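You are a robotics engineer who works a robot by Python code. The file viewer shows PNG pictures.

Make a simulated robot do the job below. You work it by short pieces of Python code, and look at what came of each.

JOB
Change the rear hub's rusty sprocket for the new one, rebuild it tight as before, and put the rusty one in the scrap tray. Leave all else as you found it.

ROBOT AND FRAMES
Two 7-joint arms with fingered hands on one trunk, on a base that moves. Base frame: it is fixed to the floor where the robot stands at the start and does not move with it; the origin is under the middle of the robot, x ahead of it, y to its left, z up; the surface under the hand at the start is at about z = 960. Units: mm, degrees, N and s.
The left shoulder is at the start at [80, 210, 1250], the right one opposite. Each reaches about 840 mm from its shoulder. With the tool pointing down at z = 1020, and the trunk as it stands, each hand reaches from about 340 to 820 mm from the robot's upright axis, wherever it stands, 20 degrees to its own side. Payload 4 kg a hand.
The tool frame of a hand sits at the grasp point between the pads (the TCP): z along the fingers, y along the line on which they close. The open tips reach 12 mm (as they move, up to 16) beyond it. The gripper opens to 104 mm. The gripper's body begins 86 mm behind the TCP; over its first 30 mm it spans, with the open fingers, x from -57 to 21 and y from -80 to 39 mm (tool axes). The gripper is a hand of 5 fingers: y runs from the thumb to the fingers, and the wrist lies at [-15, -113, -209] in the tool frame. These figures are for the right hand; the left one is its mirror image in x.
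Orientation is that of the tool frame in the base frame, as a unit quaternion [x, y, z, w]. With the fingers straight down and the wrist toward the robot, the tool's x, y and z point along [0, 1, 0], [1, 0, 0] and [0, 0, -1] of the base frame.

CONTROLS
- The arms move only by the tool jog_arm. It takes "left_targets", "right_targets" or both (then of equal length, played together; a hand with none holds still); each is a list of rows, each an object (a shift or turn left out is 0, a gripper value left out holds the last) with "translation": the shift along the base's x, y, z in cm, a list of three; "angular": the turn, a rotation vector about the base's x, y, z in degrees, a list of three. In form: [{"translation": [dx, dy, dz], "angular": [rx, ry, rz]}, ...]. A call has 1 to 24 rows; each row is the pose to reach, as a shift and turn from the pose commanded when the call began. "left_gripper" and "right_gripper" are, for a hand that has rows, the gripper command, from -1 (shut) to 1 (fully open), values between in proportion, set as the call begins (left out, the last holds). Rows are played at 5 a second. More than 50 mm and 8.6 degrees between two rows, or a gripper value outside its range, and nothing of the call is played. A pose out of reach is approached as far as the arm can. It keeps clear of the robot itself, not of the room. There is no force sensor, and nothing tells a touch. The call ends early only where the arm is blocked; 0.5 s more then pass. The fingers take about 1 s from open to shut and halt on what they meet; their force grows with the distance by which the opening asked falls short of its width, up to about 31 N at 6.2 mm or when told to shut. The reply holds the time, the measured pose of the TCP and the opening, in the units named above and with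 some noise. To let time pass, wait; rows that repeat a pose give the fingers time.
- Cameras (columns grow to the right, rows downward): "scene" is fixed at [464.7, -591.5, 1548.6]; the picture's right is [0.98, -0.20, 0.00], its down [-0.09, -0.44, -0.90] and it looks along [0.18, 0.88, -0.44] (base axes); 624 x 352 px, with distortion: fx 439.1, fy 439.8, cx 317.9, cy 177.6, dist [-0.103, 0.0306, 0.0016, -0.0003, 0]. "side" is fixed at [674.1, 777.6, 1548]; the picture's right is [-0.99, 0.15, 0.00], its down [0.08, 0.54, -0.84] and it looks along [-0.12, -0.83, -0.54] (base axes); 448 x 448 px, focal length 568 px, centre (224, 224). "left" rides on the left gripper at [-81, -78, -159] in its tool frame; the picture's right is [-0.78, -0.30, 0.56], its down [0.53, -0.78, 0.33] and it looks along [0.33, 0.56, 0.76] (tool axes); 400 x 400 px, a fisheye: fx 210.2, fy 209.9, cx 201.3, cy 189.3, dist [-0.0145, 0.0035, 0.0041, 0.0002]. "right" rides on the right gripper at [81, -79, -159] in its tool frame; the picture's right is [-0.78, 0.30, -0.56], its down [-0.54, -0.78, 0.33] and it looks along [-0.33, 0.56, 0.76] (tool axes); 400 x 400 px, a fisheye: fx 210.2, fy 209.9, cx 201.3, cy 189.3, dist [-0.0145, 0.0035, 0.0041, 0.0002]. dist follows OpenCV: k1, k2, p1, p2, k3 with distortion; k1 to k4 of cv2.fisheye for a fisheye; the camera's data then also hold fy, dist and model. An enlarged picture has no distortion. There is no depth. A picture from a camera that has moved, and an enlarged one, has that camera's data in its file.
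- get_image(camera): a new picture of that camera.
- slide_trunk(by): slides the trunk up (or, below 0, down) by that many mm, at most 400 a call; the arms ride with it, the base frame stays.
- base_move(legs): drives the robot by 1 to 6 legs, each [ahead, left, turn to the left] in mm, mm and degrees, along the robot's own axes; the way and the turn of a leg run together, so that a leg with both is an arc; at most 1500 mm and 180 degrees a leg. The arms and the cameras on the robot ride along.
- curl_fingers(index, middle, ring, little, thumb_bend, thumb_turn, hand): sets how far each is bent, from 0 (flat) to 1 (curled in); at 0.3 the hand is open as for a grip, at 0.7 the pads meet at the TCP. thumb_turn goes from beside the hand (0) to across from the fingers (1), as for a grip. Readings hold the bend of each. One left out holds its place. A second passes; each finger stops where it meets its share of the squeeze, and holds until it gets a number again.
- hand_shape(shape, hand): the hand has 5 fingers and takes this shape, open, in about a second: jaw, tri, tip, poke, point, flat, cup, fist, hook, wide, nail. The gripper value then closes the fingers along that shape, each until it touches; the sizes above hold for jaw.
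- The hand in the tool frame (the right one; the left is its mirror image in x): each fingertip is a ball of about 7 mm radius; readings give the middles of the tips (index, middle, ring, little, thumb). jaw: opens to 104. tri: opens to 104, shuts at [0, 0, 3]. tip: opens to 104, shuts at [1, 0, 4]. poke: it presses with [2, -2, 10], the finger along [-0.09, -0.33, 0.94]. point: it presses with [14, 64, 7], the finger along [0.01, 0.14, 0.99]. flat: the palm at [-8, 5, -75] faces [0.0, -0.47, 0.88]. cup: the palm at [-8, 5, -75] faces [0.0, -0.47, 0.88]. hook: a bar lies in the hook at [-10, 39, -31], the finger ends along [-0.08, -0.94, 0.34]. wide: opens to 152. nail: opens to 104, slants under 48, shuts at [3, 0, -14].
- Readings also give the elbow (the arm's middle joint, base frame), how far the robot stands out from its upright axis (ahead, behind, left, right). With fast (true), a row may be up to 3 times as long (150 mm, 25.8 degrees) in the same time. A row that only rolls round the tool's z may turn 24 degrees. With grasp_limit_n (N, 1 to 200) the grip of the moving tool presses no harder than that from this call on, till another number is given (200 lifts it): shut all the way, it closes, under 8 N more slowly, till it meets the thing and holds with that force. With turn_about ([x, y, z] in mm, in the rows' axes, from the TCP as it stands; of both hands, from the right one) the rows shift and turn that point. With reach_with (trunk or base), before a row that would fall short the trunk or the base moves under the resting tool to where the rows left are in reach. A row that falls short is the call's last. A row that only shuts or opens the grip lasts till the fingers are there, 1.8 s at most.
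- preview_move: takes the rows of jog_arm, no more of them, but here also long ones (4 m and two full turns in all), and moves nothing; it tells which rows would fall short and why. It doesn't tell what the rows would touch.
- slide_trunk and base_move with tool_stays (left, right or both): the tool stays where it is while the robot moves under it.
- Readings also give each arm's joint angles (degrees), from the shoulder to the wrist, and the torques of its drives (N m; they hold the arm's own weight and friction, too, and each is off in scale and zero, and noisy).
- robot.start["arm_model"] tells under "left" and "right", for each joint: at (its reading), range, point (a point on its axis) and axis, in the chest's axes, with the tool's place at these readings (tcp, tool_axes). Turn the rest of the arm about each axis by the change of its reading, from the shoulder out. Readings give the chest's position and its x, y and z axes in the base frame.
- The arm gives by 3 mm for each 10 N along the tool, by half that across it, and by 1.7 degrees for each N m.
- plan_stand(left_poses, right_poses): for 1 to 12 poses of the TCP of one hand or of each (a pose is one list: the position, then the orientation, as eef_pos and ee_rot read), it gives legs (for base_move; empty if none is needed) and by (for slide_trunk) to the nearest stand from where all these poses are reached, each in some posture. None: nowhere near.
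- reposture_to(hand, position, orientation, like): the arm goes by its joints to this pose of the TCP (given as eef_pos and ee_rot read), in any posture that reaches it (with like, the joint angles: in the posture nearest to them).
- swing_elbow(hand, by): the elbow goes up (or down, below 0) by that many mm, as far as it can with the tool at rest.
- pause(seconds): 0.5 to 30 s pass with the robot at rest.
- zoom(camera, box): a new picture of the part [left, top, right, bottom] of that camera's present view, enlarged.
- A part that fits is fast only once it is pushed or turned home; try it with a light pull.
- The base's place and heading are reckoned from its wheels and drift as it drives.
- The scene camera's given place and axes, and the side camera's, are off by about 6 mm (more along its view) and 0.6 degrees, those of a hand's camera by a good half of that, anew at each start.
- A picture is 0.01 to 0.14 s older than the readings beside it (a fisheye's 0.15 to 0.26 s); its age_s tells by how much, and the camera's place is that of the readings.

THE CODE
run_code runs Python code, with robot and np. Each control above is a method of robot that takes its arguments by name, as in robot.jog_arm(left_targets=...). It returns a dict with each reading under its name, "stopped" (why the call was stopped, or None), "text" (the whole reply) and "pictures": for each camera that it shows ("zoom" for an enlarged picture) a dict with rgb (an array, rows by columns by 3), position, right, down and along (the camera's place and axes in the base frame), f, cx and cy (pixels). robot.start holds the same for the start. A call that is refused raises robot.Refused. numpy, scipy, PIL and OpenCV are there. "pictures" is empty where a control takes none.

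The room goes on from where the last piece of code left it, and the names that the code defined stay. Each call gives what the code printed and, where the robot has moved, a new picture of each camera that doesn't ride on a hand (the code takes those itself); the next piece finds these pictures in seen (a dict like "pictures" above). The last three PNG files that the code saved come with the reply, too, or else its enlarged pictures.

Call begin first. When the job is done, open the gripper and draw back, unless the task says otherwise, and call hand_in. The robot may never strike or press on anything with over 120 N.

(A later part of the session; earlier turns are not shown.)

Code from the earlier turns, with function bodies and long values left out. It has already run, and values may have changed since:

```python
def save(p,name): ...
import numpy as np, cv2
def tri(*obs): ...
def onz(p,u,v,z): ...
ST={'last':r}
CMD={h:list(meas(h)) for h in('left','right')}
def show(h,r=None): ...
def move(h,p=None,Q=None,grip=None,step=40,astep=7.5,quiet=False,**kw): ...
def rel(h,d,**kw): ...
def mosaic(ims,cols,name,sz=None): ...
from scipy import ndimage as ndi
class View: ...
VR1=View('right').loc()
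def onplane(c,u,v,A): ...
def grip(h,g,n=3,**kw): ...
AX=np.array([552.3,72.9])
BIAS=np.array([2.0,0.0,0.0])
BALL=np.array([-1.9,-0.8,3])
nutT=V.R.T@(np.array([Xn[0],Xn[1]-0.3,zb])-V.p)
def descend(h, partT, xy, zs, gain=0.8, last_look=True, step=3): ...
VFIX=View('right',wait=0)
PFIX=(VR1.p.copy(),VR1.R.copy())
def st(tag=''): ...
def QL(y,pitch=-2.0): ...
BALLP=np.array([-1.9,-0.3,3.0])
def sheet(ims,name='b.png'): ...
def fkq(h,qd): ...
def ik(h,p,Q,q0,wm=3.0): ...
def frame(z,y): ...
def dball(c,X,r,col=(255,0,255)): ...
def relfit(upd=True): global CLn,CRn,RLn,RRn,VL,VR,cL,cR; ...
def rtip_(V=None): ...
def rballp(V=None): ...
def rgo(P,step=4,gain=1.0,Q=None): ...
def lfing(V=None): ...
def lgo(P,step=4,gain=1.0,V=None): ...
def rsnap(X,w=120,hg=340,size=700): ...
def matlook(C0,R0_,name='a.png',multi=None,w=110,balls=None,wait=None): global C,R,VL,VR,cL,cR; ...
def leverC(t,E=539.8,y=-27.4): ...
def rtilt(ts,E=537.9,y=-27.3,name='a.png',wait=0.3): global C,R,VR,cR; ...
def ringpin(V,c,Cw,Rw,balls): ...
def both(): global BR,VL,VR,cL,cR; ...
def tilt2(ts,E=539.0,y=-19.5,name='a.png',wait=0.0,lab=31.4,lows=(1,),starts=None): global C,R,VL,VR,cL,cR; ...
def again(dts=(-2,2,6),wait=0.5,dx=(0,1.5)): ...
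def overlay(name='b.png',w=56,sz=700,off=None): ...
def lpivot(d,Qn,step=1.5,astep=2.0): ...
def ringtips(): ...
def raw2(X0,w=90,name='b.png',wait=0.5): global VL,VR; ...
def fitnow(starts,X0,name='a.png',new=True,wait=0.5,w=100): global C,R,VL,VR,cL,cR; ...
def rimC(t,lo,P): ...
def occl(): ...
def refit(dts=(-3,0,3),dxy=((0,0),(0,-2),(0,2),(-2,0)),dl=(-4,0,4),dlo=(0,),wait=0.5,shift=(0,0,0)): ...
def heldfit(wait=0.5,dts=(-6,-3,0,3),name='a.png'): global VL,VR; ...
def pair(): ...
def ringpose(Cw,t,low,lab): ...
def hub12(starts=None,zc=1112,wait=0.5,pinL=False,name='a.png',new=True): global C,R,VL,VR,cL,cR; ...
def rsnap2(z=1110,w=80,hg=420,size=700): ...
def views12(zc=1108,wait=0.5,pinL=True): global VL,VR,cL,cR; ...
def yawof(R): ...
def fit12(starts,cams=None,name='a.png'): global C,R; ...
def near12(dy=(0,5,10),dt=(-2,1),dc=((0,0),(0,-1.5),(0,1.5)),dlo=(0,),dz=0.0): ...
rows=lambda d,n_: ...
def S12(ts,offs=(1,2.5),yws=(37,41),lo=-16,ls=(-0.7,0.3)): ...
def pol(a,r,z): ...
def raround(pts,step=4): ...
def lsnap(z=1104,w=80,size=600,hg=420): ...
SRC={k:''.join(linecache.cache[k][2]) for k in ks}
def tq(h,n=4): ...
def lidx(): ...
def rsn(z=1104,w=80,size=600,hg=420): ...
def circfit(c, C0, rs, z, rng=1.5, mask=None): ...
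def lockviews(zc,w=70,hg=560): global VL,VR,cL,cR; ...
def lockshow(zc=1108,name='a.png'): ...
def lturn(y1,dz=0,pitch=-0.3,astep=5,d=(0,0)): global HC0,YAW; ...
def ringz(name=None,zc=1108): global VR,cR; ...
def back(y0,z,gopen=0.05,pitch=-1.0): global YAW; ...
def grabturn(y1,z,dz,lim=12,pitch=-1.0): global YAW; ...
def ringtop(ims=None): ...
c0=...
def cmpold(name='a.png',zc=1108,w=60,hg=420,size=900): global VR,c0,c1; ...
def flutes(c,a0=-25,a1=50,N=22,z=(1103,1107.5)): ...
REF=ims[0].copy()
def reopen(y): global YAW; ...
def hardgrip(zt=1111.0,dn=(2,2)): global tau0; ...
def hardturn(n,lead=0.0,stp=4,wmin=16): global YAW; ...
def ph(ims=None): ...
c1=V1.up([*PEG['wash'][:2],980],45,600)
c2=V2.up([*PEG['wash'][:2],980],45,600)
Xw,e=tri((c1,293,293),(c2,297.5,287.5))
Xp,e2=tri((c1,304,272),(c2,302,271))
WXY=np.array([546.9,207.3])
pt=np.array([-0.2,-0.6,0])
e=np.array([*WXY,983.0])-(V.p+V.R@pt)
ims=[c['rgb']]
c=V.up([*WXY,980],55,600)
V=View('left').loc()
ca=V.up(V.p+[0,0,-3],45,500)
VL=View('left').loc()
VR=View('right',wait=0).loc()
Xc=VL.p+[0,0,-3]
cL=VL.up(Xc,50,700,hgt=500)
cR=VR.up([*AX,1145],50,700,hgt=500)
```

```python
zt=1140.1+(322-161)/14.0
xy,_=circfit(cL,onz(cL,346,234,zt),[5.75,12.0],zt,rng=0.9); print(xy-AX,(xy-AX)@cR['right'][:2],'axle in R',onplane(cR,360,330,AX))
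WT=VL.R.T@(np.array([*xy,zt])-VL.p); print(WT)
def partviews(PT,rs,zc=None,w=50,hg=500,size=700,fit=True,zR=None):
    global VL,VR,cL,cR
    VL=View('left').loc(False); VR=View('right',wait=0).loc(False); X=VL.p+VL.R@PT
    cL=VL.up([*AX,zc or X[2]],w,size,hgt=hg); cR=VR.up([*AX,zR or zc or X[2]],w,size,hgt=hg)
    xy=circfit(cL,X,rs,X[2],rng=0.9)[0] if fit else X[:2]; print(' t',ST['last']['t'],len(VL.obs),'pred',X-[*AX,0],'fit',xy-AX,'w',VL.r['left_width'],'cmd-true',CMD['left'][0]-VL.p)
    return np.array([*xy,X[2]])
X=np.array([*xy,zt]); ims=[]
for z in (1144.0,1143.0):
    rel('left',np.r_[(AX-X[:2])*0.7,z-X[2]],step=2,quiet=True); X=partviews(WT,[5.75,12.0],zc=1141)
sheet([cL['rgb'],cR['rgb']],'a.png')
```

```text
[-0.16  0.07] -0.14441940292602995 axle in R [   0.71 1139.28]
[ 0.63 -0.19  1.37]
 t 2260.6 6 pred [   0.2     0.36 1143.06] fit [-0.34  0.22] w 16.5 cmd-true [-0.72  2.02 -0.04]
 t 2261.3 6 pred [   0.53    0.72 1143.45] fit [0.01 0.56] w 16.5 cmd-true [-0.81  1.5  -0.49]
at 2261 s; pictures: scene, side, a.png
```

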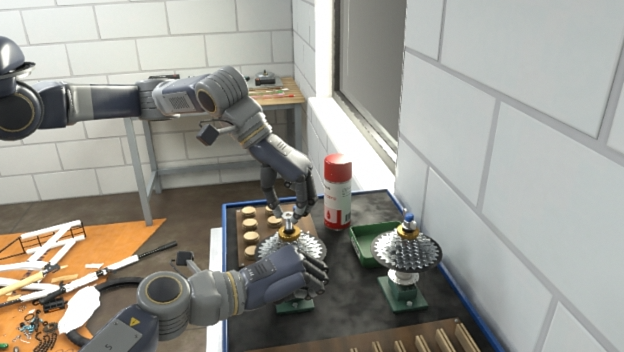

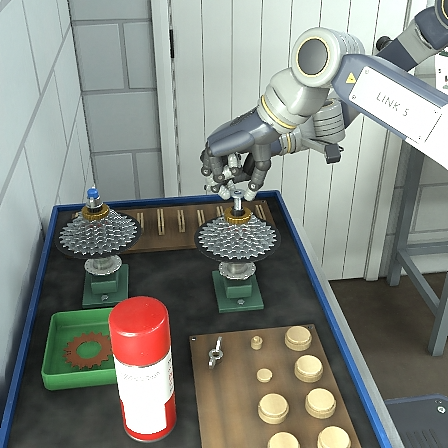

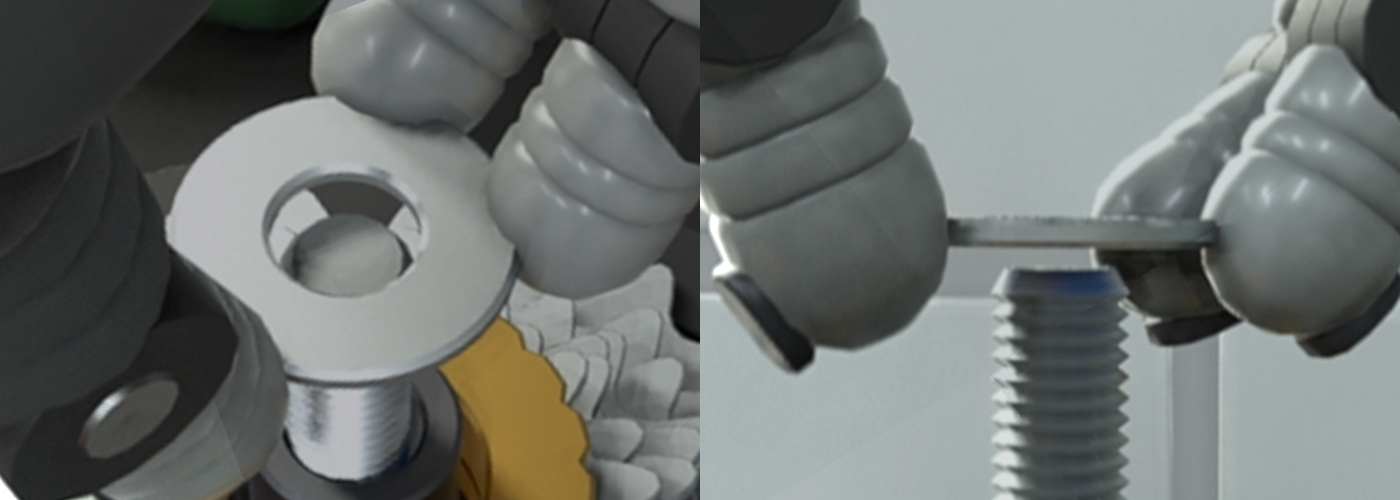

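```python
WT=VL.R.T@(X-VL.p); ims=[]
for z in (1137,1128,1120.3):
    rel('left',np.r_[(AX-X[:2])*0.6,z-X[2]],step=1.3,quiet=True); X=partviews(WT,[12.0],zc=z,w=56,size=560,hg=380); ims+=[cL['rgb'],cR['rgb']]
    if ST['last']['left_width']<12: break
sheet(ims,'a.png')
```

```text
t 2263.3 6 pred [   0.37    0.13 1136.71] fit [ 0.15 -0.33] w 16.4 cmd-true [-1.17  1.6  -0.2 ]
 t 2265.5 5 pred [   0.42   -0.37 1128.43] fit [-0.1  -0.37] w 15.8 cmd-true [-1.31  2.29 -0.63]
 t 2267.6 5 pred [   0.1    -0.01 1120.11] fit [-0.28  0.07] w 15.8 cmd-true [-0.93  2.16 -0.43]
at 2268 s; pictures: scene, side, a.png
```

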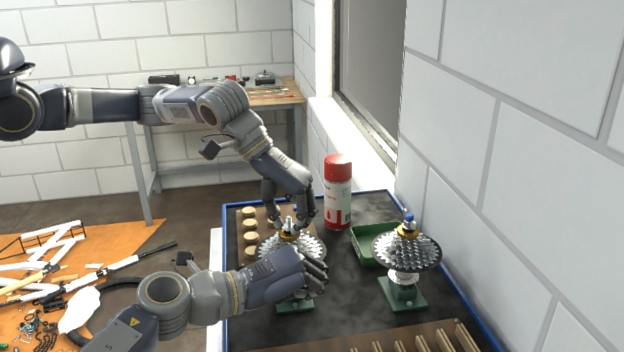

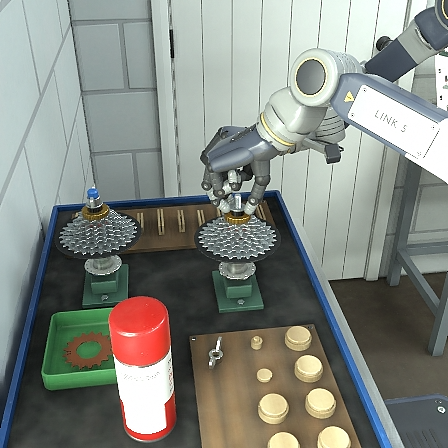

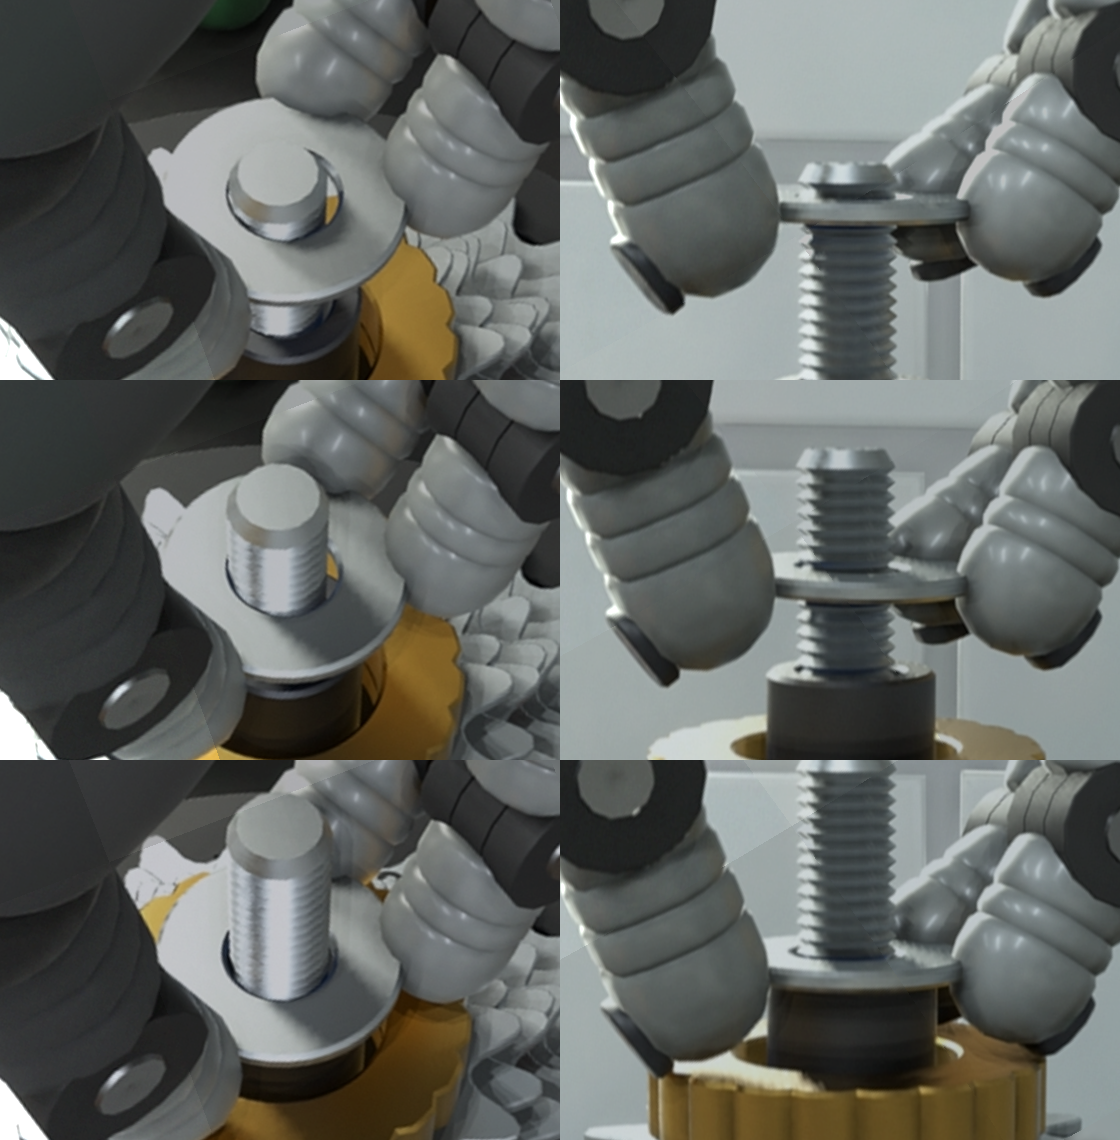

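```python
rel('left',[0,0,-0.5],quiet=True); grip('left',-0.55,3); grip('left',-0.25,3); rel('left',[0,0,35],step=5,quiet=True)
cmpold(zc=1116,w=60,hg=400)
move('left',[552,76,1190],step=20,quiet=True)
NXY=np.array([607.3,223.4]); move('left',[607,225,1190],QL(-10,-1),step=30,quiet=True); move('left',[607,225,1025],step=22,quiet=True); show('left')
V1=View('left').loc(); c1=V1.up([*NXY,980],75,700)
move('left',None,QL(-45,-1),quiet=True); V2=View('left').loc(); c2=V2.up([*NXY,980],75,700); sheet([c1['rgb'],c2['rgb']],'c.png')
```

```text
left t 2277.6 pos [ 607.   224.2 1024.8] err [ 0.  -0.8 -0.2] roterr [-0.07  0.03 -0.14] w 37.8 J [49.2, 66.5, -84.8, 81.9, 50.4, -56.3, 25.9] stop None
left loc ['p1', 'p2', 'p4'] shift [-0.42 -0.5   0.28 -0.05  0.02 -0.03] res 0.29420903520252933 tcp [ 606.11  223.35 1025.1 ]
left loc ['p1', 'p2', 'p4'] shift [ 0.51 -0.21  0.34 -0.07 -0.03 -0.08] res 1.1318685169509186 tcp [ 608.25  223.21 1026.28]
at 2280 s; pictures: scene, side, a.png, b.png, c.png
```

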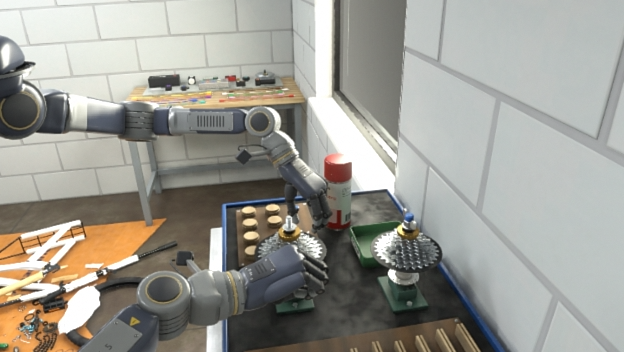

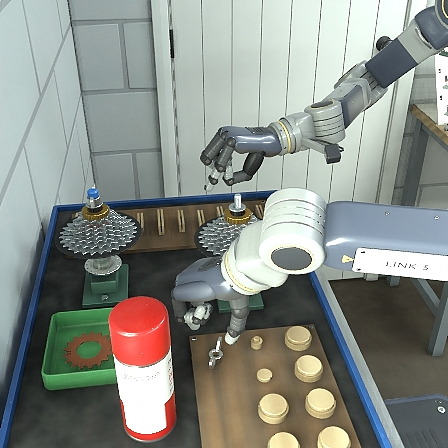

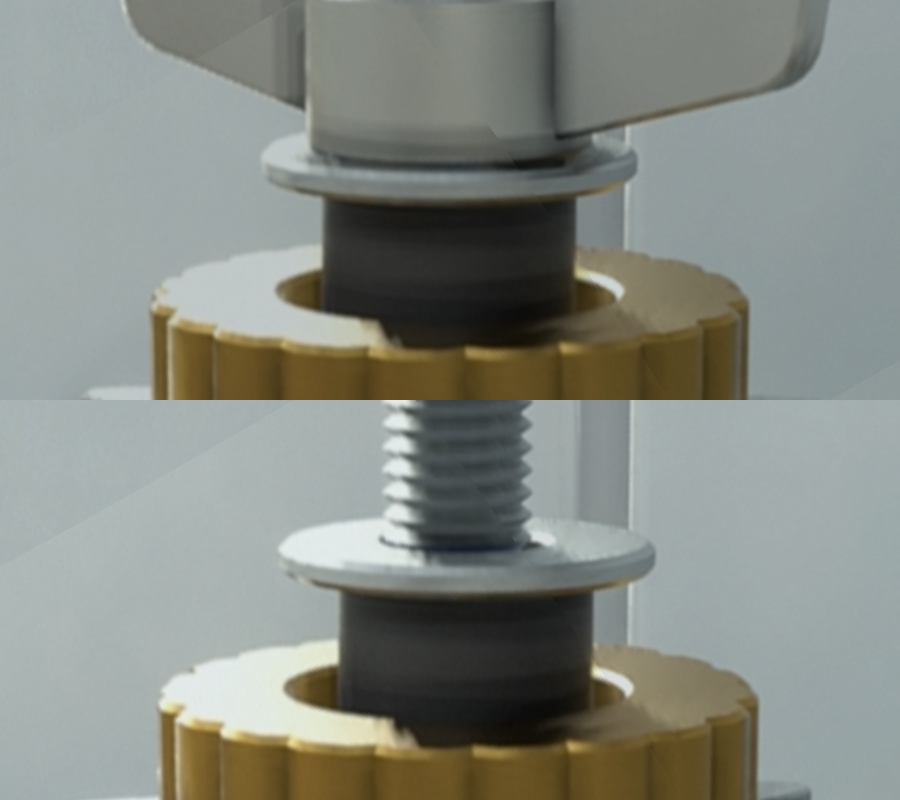

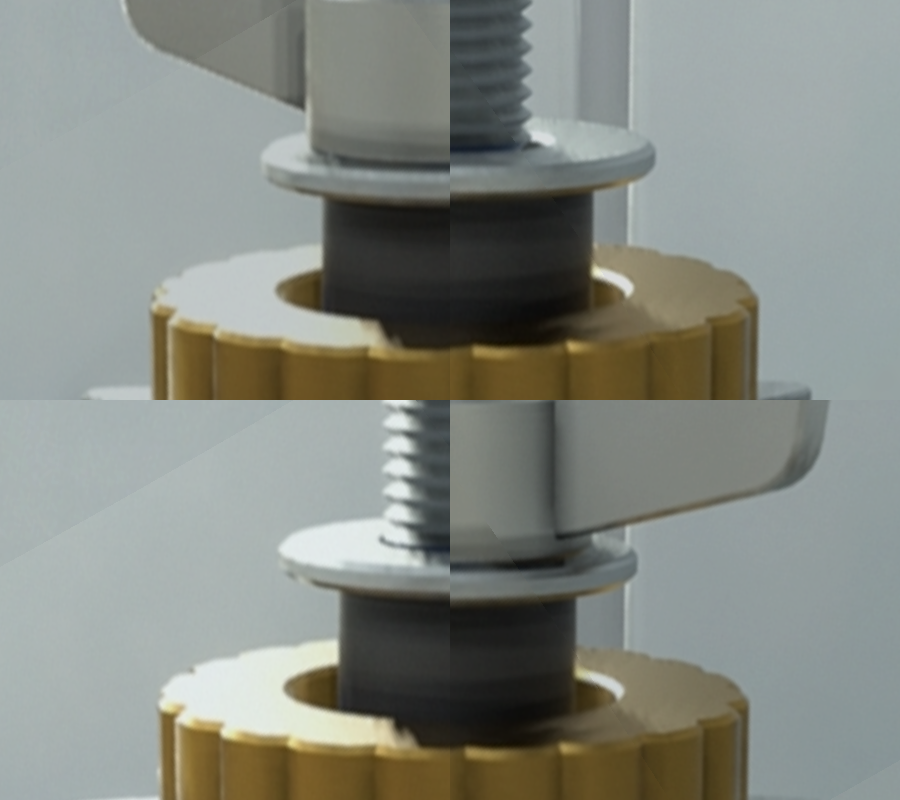

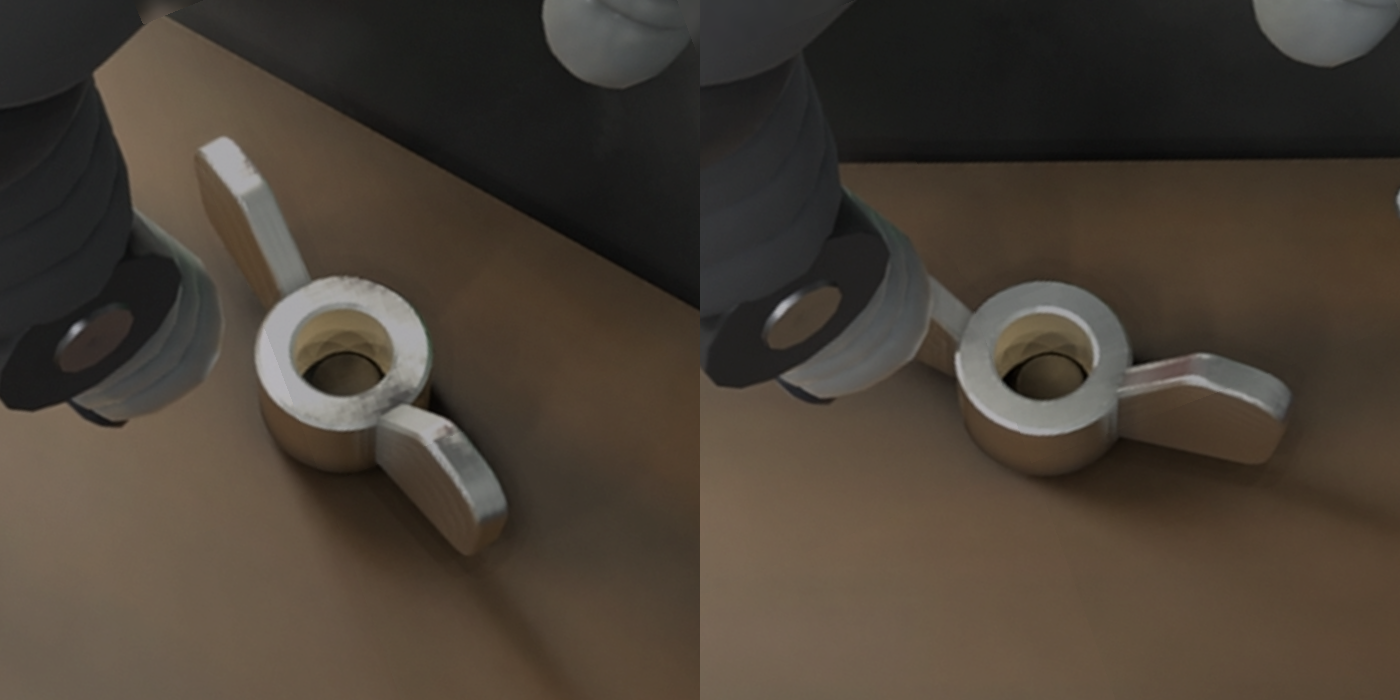

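```python
cN1,cN2=c1,c2
VR=View('right',wait=0).loc(False)
ims=[]
for v,lv in ((VR1,False),(VFIX,False),(ca,False),(VR,True)):
    if v is VFIX or v is ca: v.p,v.R=PFIX[0].copy(),PFIX[1].copy()
    ims.append(v.up([*AX,1114],44,660,live=lv,hgt=420)['rgb'])
sheet(ims,'a.png')
```

```text
Traceback (most recent call last):
  File "code432", line 5, in <module>
    if v is VFIX or v is ca: v.p,v.R=PFIX[0].copy(),PFIX[1].copy()
                             ^^^
AttributeError: 'dict' object has no attribute 'p' and no __dict__ for setting new attributes
at 2280 s; pictures: 18296_zoom.png, 18298_zoom.png, 18300_zoom.png
```

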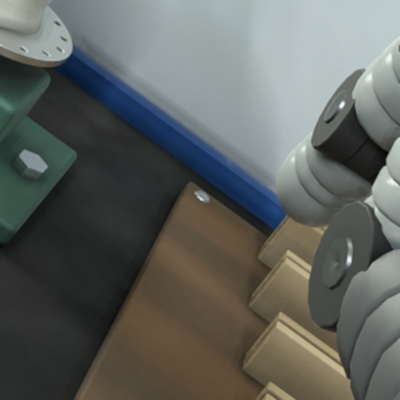

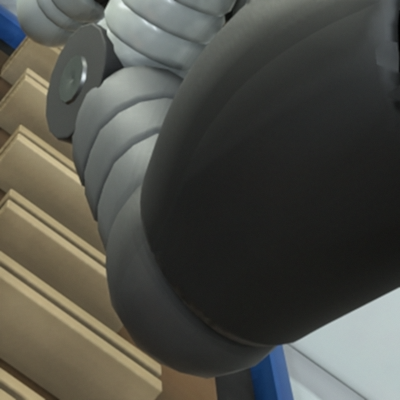

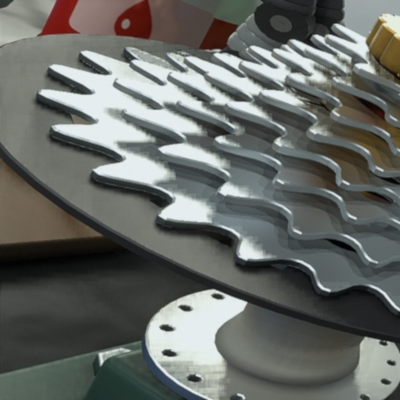

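```python
ims=[v.up([*AX,1114],44,660,live=lv,hgt=420)['rgb'] for v,lv in ((VR1,False),(VR,True),(VFIX,False))]
ims.append(cv2.resize(REF[0:280,100:540],(660,420)))
sheet(ims,'a.png')
```

```text
at 2280 s; pictures: a.png
```

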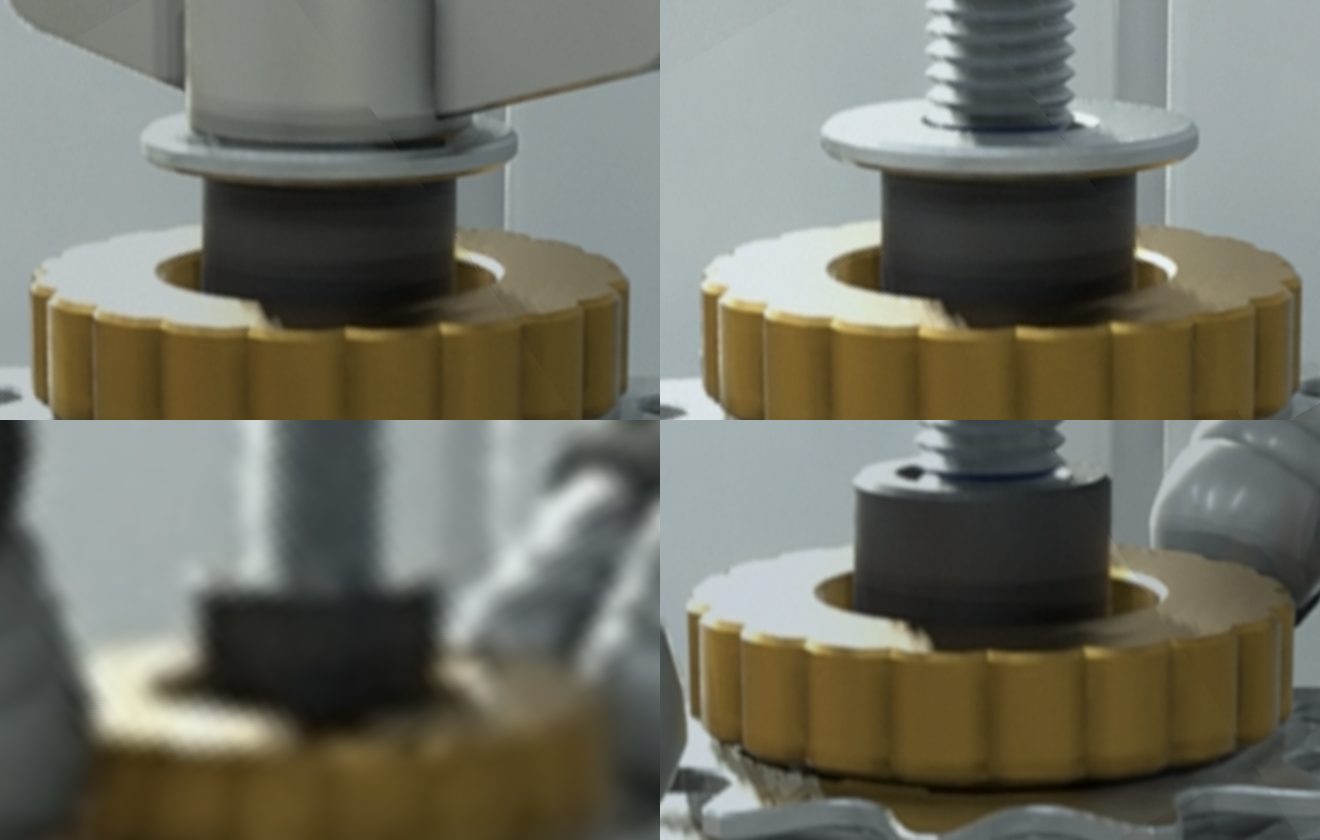

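```python
def pair(zc=1105,w=90,size=1080,hg=1000):
    global VR,c0,c1
    VR=View('right').loc(False); c0=VR1.up([*AX,zc],w,size,live=False,hgt=hg); c1=VR.up([*AX,zc],w,size,hgt=hg)
pair(); save(c0,'a.png'); save(c1,'b.png')
def shiftof(box,rng=16):
    f=lambda im: ndi.gaussian_gradient_magnitude(np.log(im.astype(np.float32).mean(2)+15),1.5)
    x0,y0,x1,y1=box; t=f(c0['rgb'])[y0:y1,x0:x1]; s=np.pad(f(c1['rgb']),rng,mode='edge')[y0:y1+2*rng,x0:x1+2*rng]
    m=cv2.matchTemplate(s,t,cv2.TM_CCOEFF_NORMED); j,i=np.unravel_index(m.argmax(),m.shape); return int(i-rng),int(j-rng),round(float(m.max()),2)
print(VR1.cam()['position'],VR.cam()['position'])
```

```text
[ 397.75  -23.52 1145.29] [ 398.2   -23.23 1146.25]
at 2280 s; pictures: scene, side, a.png, b.png
```

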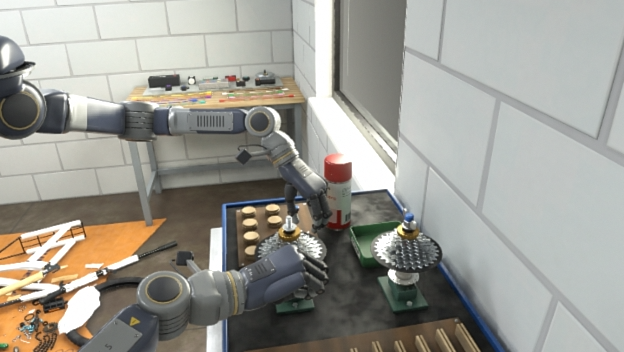

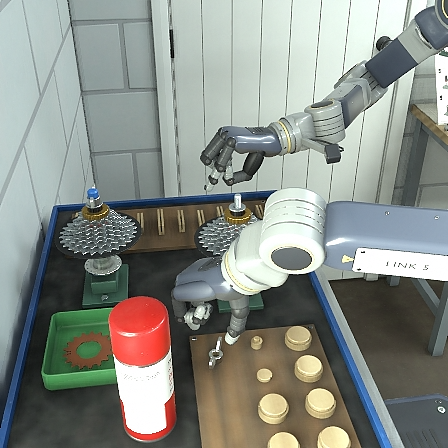

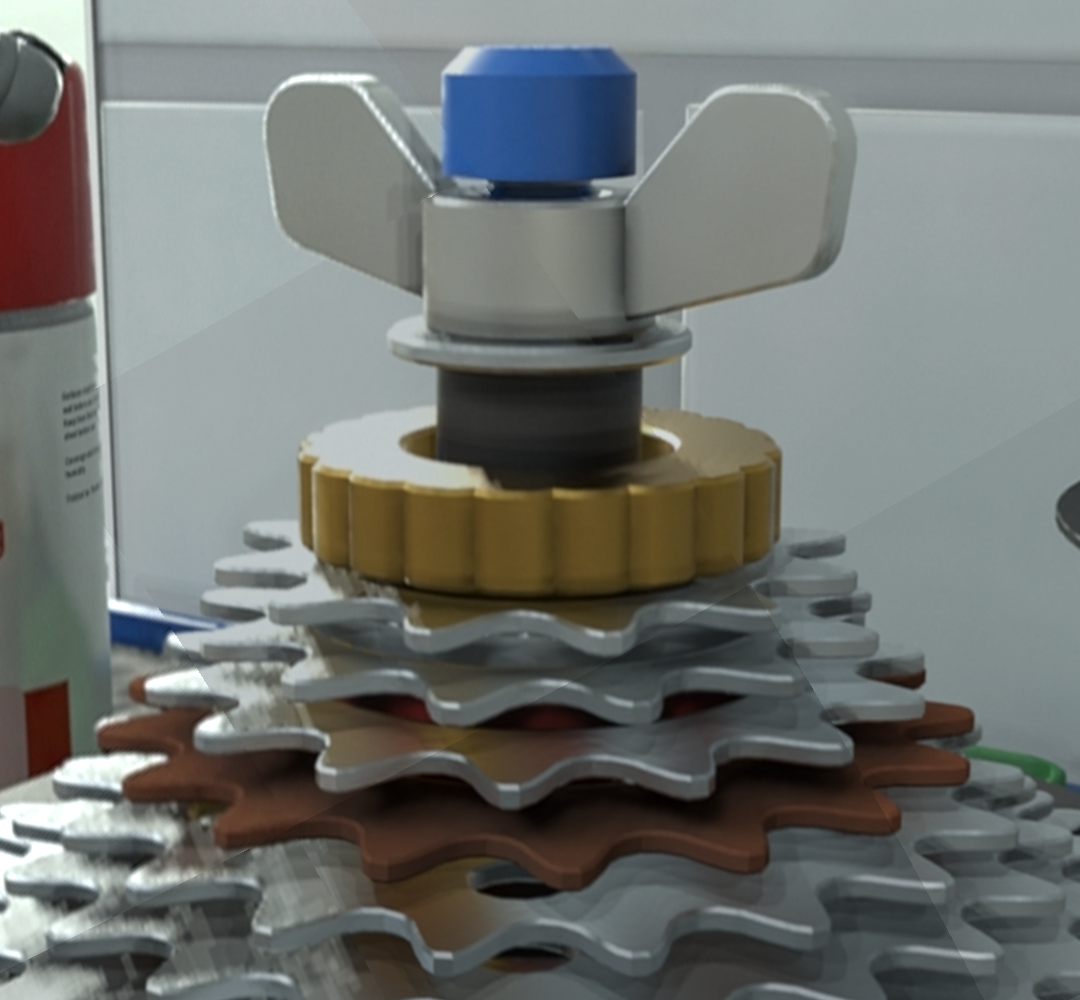

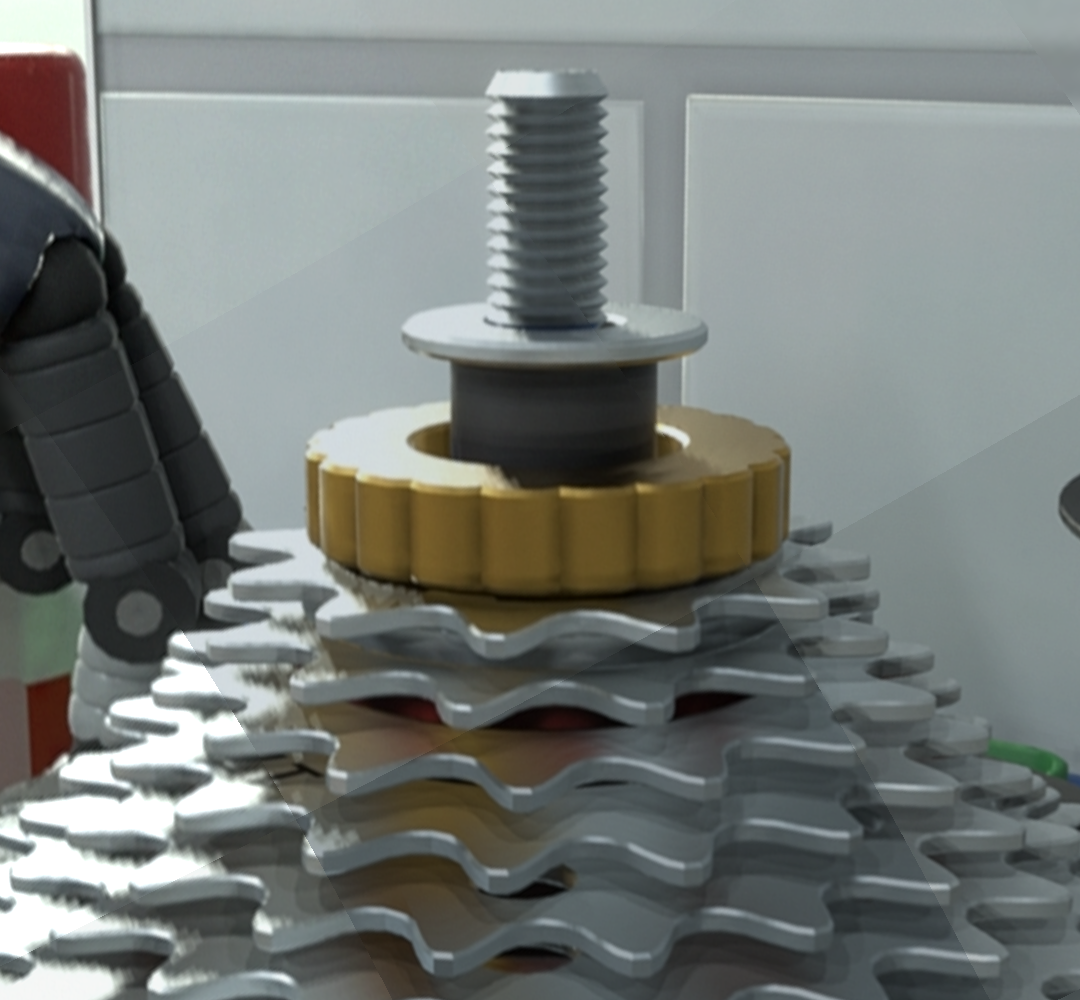

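```python
Xn,e=tri((cN1,343.5,352),(cN2,344.5,355.5)); print(Xn,e)
for z in (978.5,979.3,980):
    a,s1=circfit(cN1,Xn,[5.5,9.2],z,rng=0.9); b,s2=circfit(cN2,Xn,[5.5,9.2],z,rng=0.9); print(z,a,b,np.linalg.norm(a-b).round(2))
W1,e=tri((cN1,447,433),(cN2,500,363)); print('near wing top',W1,e,np.degrees(np.arctan2(*(W1-Xn)[1::-1])))
Wf=onz(cN1,250,183,W1[2]); Wn=onz(cN1,447,433,W1[2]); print(Wf,Wn,np.degrees(np.arctan2(*(Wn-Wf)[1::-1])),(Wf+Wn)/2)
print(nutT, SRC['code47'][-520:])
print(BALLP,BALL,BIAS)
```

```text
[606.94 224.   979.49] [0.01 0.01]
978.5 [607.32 224.52] [607.38 224.22] 0.31
979.3 [606.94 224.3 ] [606.94 224.22] 0.08
980 [606.64 224.08] [606.56 224.22] 0.16
near wing top [601.83 207.98 986.15] [0.12 0.12] -107.68493339029656
[615.87 241.99 986.15] [601.71 207.94 986.15] -112.57660576154964 [608.79 224.97 986.15]
[ 0.26 -0.13  9.42] 
        print(' at',X,'n',len(V.obs),'e',e); rel(h,[e[0]*gain,e[1]*gain,e[2]],step=step,quiet=True)
    if last_look:
        V=View(h).loc(False); X=V.p+V.R@partT; print(' end',X,'off',X[:2]-np.array(xy[:2]),'cmd-true',CMD[h][0]-V.p); return V
move('left',[554,74,1200],quiet=True); move('left',[590,215,1190],quiet=True)
p=PEG['S1']-QN@nutT
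move('left',[p[0]+2,p[1]+0.5,1040],step=30,quiet=True); rel('left',[0,0,-35],step=10,quiet=True)
V=descend('left',nutT,PEG['S1'],[983,976])
c=V.up(V.p+[0,0,-5],70,700,'a.png')

[-1.9 -0.3  3. ] [-1.9 -0.8  3. ] [2. 0. 0.]
at 2280 s; pictures: none, as the robot has not moved
```

```python
NXY=np.array([606.95,224.25]); move('left',None,QL(-19,-1),quiet=True)
pt=np.array([0.2,-0.3,0])
V=descend('left',pt,NXY,[1000,989,981.3],step=3)
e=np.array([*NXY,981.3])-(V.p+V.R@pt); print(e)
if np.abs(e).max()>0.8:
    rel('left',e*0.5,quiet=True); V=View('left').loc(); print(np.array([*NXY,981.3])-(V.p+V.R@pt))
ims=[V.up([*NXY,980],70,500)['rgb']]
tau0=np.array(ST['last']['left_joint torques'])
grip('left',-1,7,grasp_limit_n=15); st('closed')
V=View('left').loc(); ims.append(V.up([*NXY,980],70,500)['rgb'])
rel('left',[0,0,8],step=1.3,quiet=True); V=View('left').loc(); ims.append(V.up([*NXY,985],70,500)['rgb']); st('up'); mosaic(ims,3,'a.png')
```

```text
at [ 608.09  223.67 1025.98] n 3 e [ -1.14   0.58 -25.98]
 at [606.11 224.57 999.  ] n 2 e [  0.84  -0.32 -10.  ]
 at [607.34 223.63 989.95] n 2 e [-0.39  0.62 -8.65]
 end [606.79 224.25 981.4 ] off [-0.16  0.  ] cmd-true [-0.56  1.74 -1.03]
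[ 0.16 -0.   -0.1 ]
closed pos [606.7 223.5 980.8] err [ 0.25 -2.2   0.42] rot [-0.37 -0.25 -0.13] w 9.9 [[-9.8, 9.9, 3.9], [9.0, 12.2, 3.4], [0.1, -13.2, 3.4]] F [-1.96 -0.81 -0.77] t7 -0.09
left loc ['p1', 'p2'] shift [ 0.47 -0.25  0.83 -0.01 -0.    0.02] res 0.2419862861224565 tcp [606.87 224.19 981.47]
left loc ['p1', 'p2'] shift [ 0.6  -0.27  0.6  -0.01 -0.01  0.02] res 0.2100634506626803 tcp [607.31 223.9  989.23]
up pos [607.6 223.8 988.9] err [ 1.15 -1.9   0.52] rot [-0.37 -0.25 -0.13] w 9.8 [[-9.8, 9.9, 3.9], [7.9, 11.7, 3.2], [0.1, -13.2, 3.4]] F [-0.18 -0.08 -0.41] t7 -0.04
at 2293 s; pictures: scene, side, a.png
```

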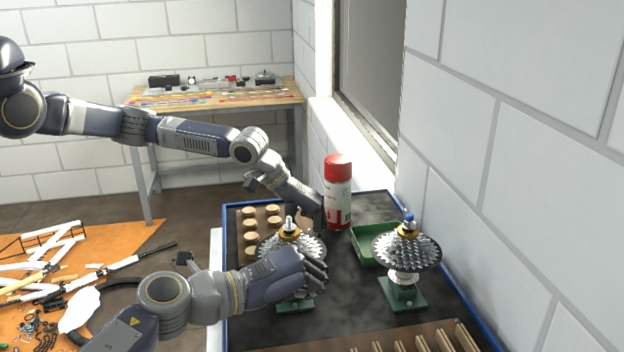

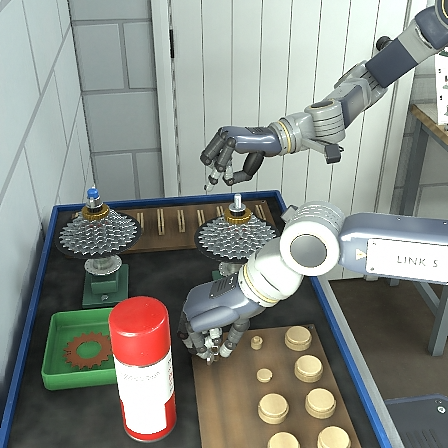

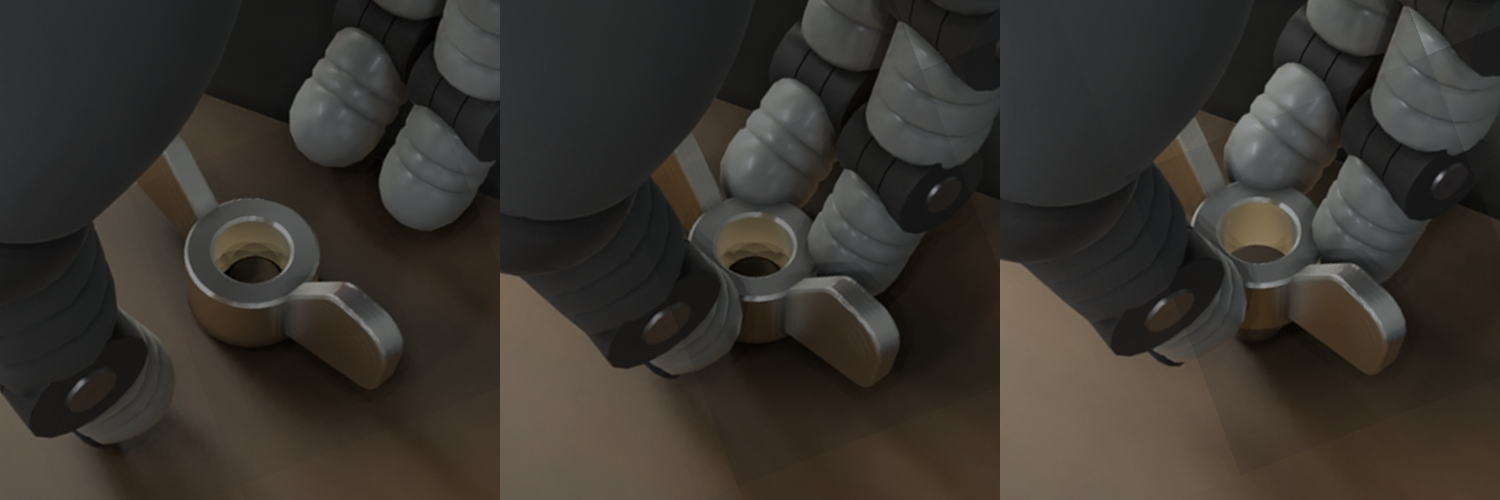

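```python
rel('left',[0,0,30],step=5,quiet=True); move('left',[CMD['left'][0][0],CMD['left'][0][1],1190],step=22,quiet=True)
move('left',[551.5,74.7,1190],QL(-55,-1),step=22,quiet=True); move('left',[551.5,74.7,1158],step=8,quiet=True); st('hub')
ims=[]; NV=[]
for y in (-55,30):
    move('left',None,QL(y,-1),quiet=True)
    VL=View('left').loc(); VR=View('right',wait=0).loc(False); Xc=VL.p+[0,0,-3]
    cL=VL.up(Xc,64,768,hgt=520); cR=VR.up([*AX,1151],64,768,hgt=520); ims+=[cL['rgb'],cR['rgb']]; NV.append((VL,VR,cL,cR))
sheet(ims,'a.png'); show('left')
```

```text
hub pos [ 552.    72.6 1159.8] err [ 0.5 -2.1  1.8] rot [-0.2   0.01  0.02] w 10.1 [[-9.8, 9.9, 3.9], [9.6, 11.5, 2.7], [0.1, -13.2, 3.4]] F [-0.61 -0.58 -0.9 ] t7 0.0
left loc ['r1', 'r2', 'r4', 'p1', 'p2'] shift [ 1.4  -0.45 -0.57  0.09  0.01 -0.08] res 1.5301725690421755 tcp [ 552.79   72.83 1158.4 ]
left loc ['r1', 'r3', 'p2', 'p3'] shift [ 0.84 -0.11 -0.47  0.1  -0.02 -0.  ] res 0.9176351744234084 tcp [ 552.52   72.13 1158.45]
left t 2304.2 pos [ 552.    72.4 1160.1] err [ 0.5 -2.3  2.1] roterr [ 0.42 -0.06 -0.16] w 9.3 J [16.4, 86.9, -82.2, 87.9, 47.9, -103.0, 93.7] stop None
at 2304 s; pictures: scene, side, a.png
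```

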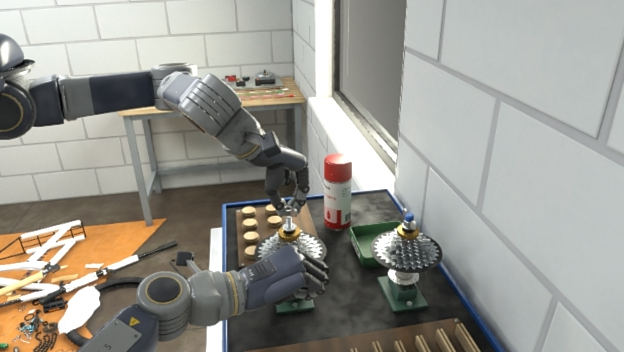

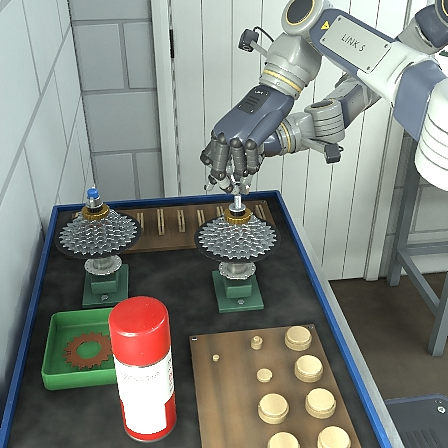

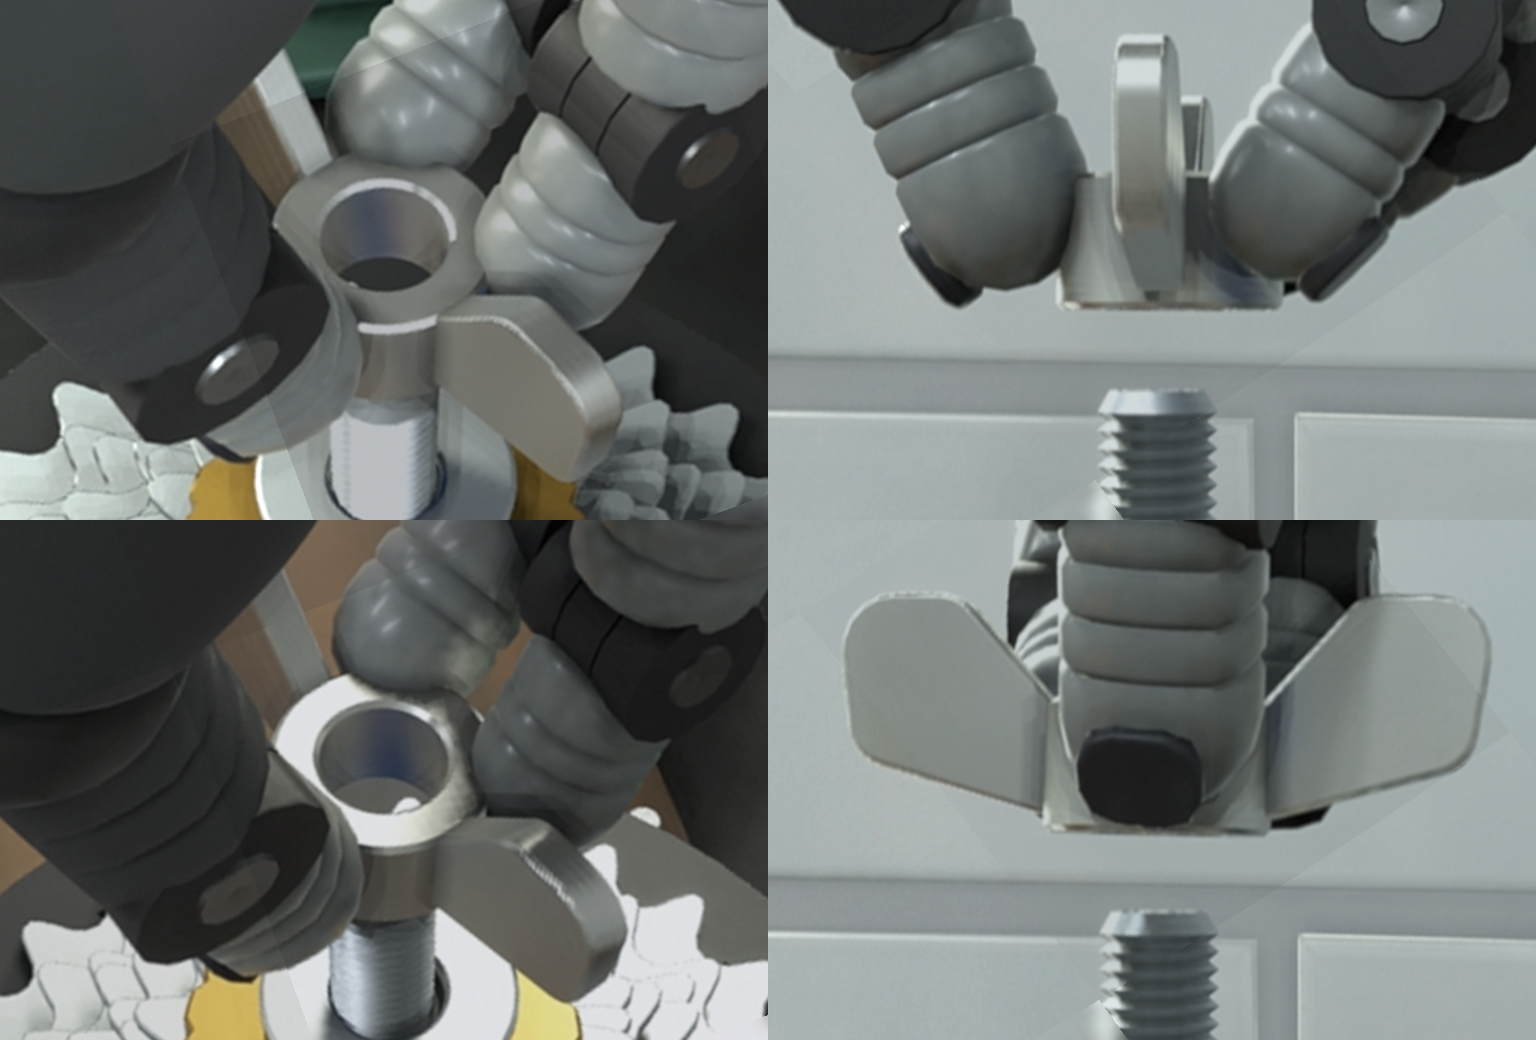

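```python
for (VL,VR,cL,cR),zt,uv in zip(NV,(1158.1,1157.65),((388,236),(381,238))):
    xy,_=circfit(cL,onz(cL,*uv,zt),[5.6],zt,rng=0.9); NT=VL.R.T@(np.array([*xy,zt])-VL.p); print(xy-AX,(xy-AX)@cR['right'][:2],NT)
move('left',None,QL(50,-1),quiet=True); X=partviews(NT,[5.6],zc=1150,w=60,size=720,hg=480)
for z in (1154,1153):
    rel('left',np.r_[(AX-X[:2])*0.7,z-X[2]],step=2,quiet=True); X=partviews(NT,[5.6],zc=1146,w=60,size=720,hg=480)
sheet([cL['rgb'],cR['rgb']],'a.png')
```

```text
[ 1.23 -0.41] 1.0052072276653325 [0.41 0.7  0.32]
[0.16 0.23] -0.11108559410691188 [0.89 0.44 0.82]
 t 2305.7 4 pred [  -0.6    -0.25 1157.99] fit [-0.   -0.39] w 9.3 cmd-true [-0.59  2.97 -0.8 ]
 t 2307.2 4 pred [   0.11    0.08 1154.11] fit [ 0.03 -0.38] w 8.7 cmd-true [-1.31  2.91 -0.91]
 t 2309.0 4 pred [  -0.4     1.3  1152.93] fit [-1.14  1.  ] w 9.3 cmd-true [-0.81  1.96 -0.84]
at 2309 s; pictures: scene, side, a.png
```

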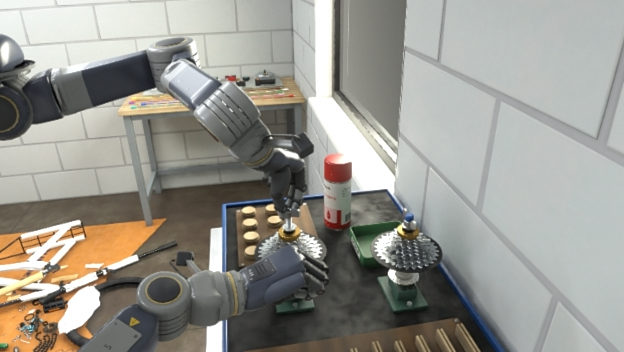

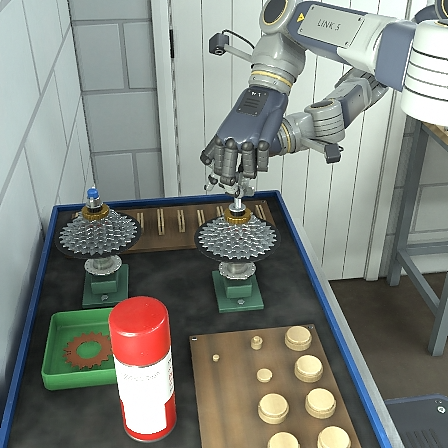

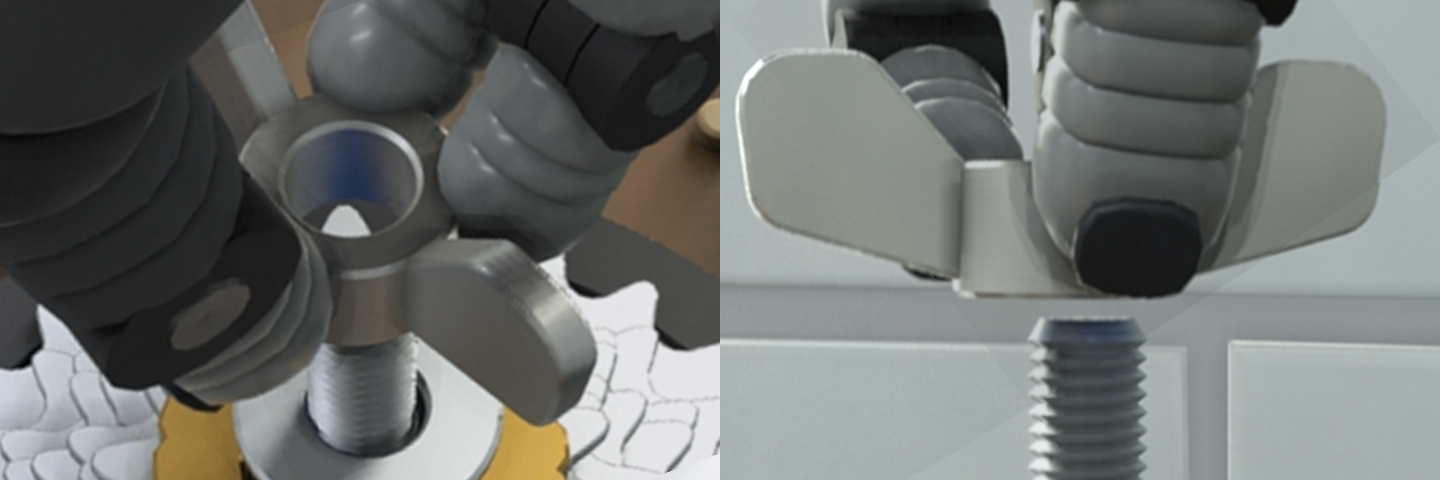

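```python
NT=VL.R.T@(X-VL.p)*0.5+NT*0.5; print(NT)
for k in range(3):
    rel('left',np.r_[(AX-X[:2])*0.55,-0.2],step=2,quiet=True); X=partviews(NT,[5.6],zc=1146,w=60,size=720,hg=480)
    if np.hypot(*(X[:2]-AX))<0.55: break
ims=[cL['rgb'],cR['rgb']]
if np.hypot(*(X[:2]-AX))<0.9:
    tau0=np.array(ST['last']['left_joint torques'])
    rel('left',np.r_[(AX-X[:2])*0.4,1147-X[2]],step=0.8,quiet=True); st(); X=partviews(NT,[5.6],zc=1141,w=60,size=720,hg=480); ims+=[cL['rgb'],cR['rgb']]
sheet(ims,'a.png')
```

```text
[1.08 0.09 0.81]
 t 2310.2 4 pred [   0.09    0.48 1152.58] fit [0.31 0.86] w 9.3 cmd-true [-1.05  2.08 -0.69]
 t 2310.9 4 pred [   0.18   -0.91 1152.16] fit [-0.2  -1.29] w 9.3 cmd-true [-1.3   3.   -0.47]
 t 2312.0 4 pred [   0.33    0.97 1152.56] fit [0.55 0.75] w 9.2 cmd-true [-1.34  1.83 -1.07]
at 2312 s; pictures: scene, side, a.png
```

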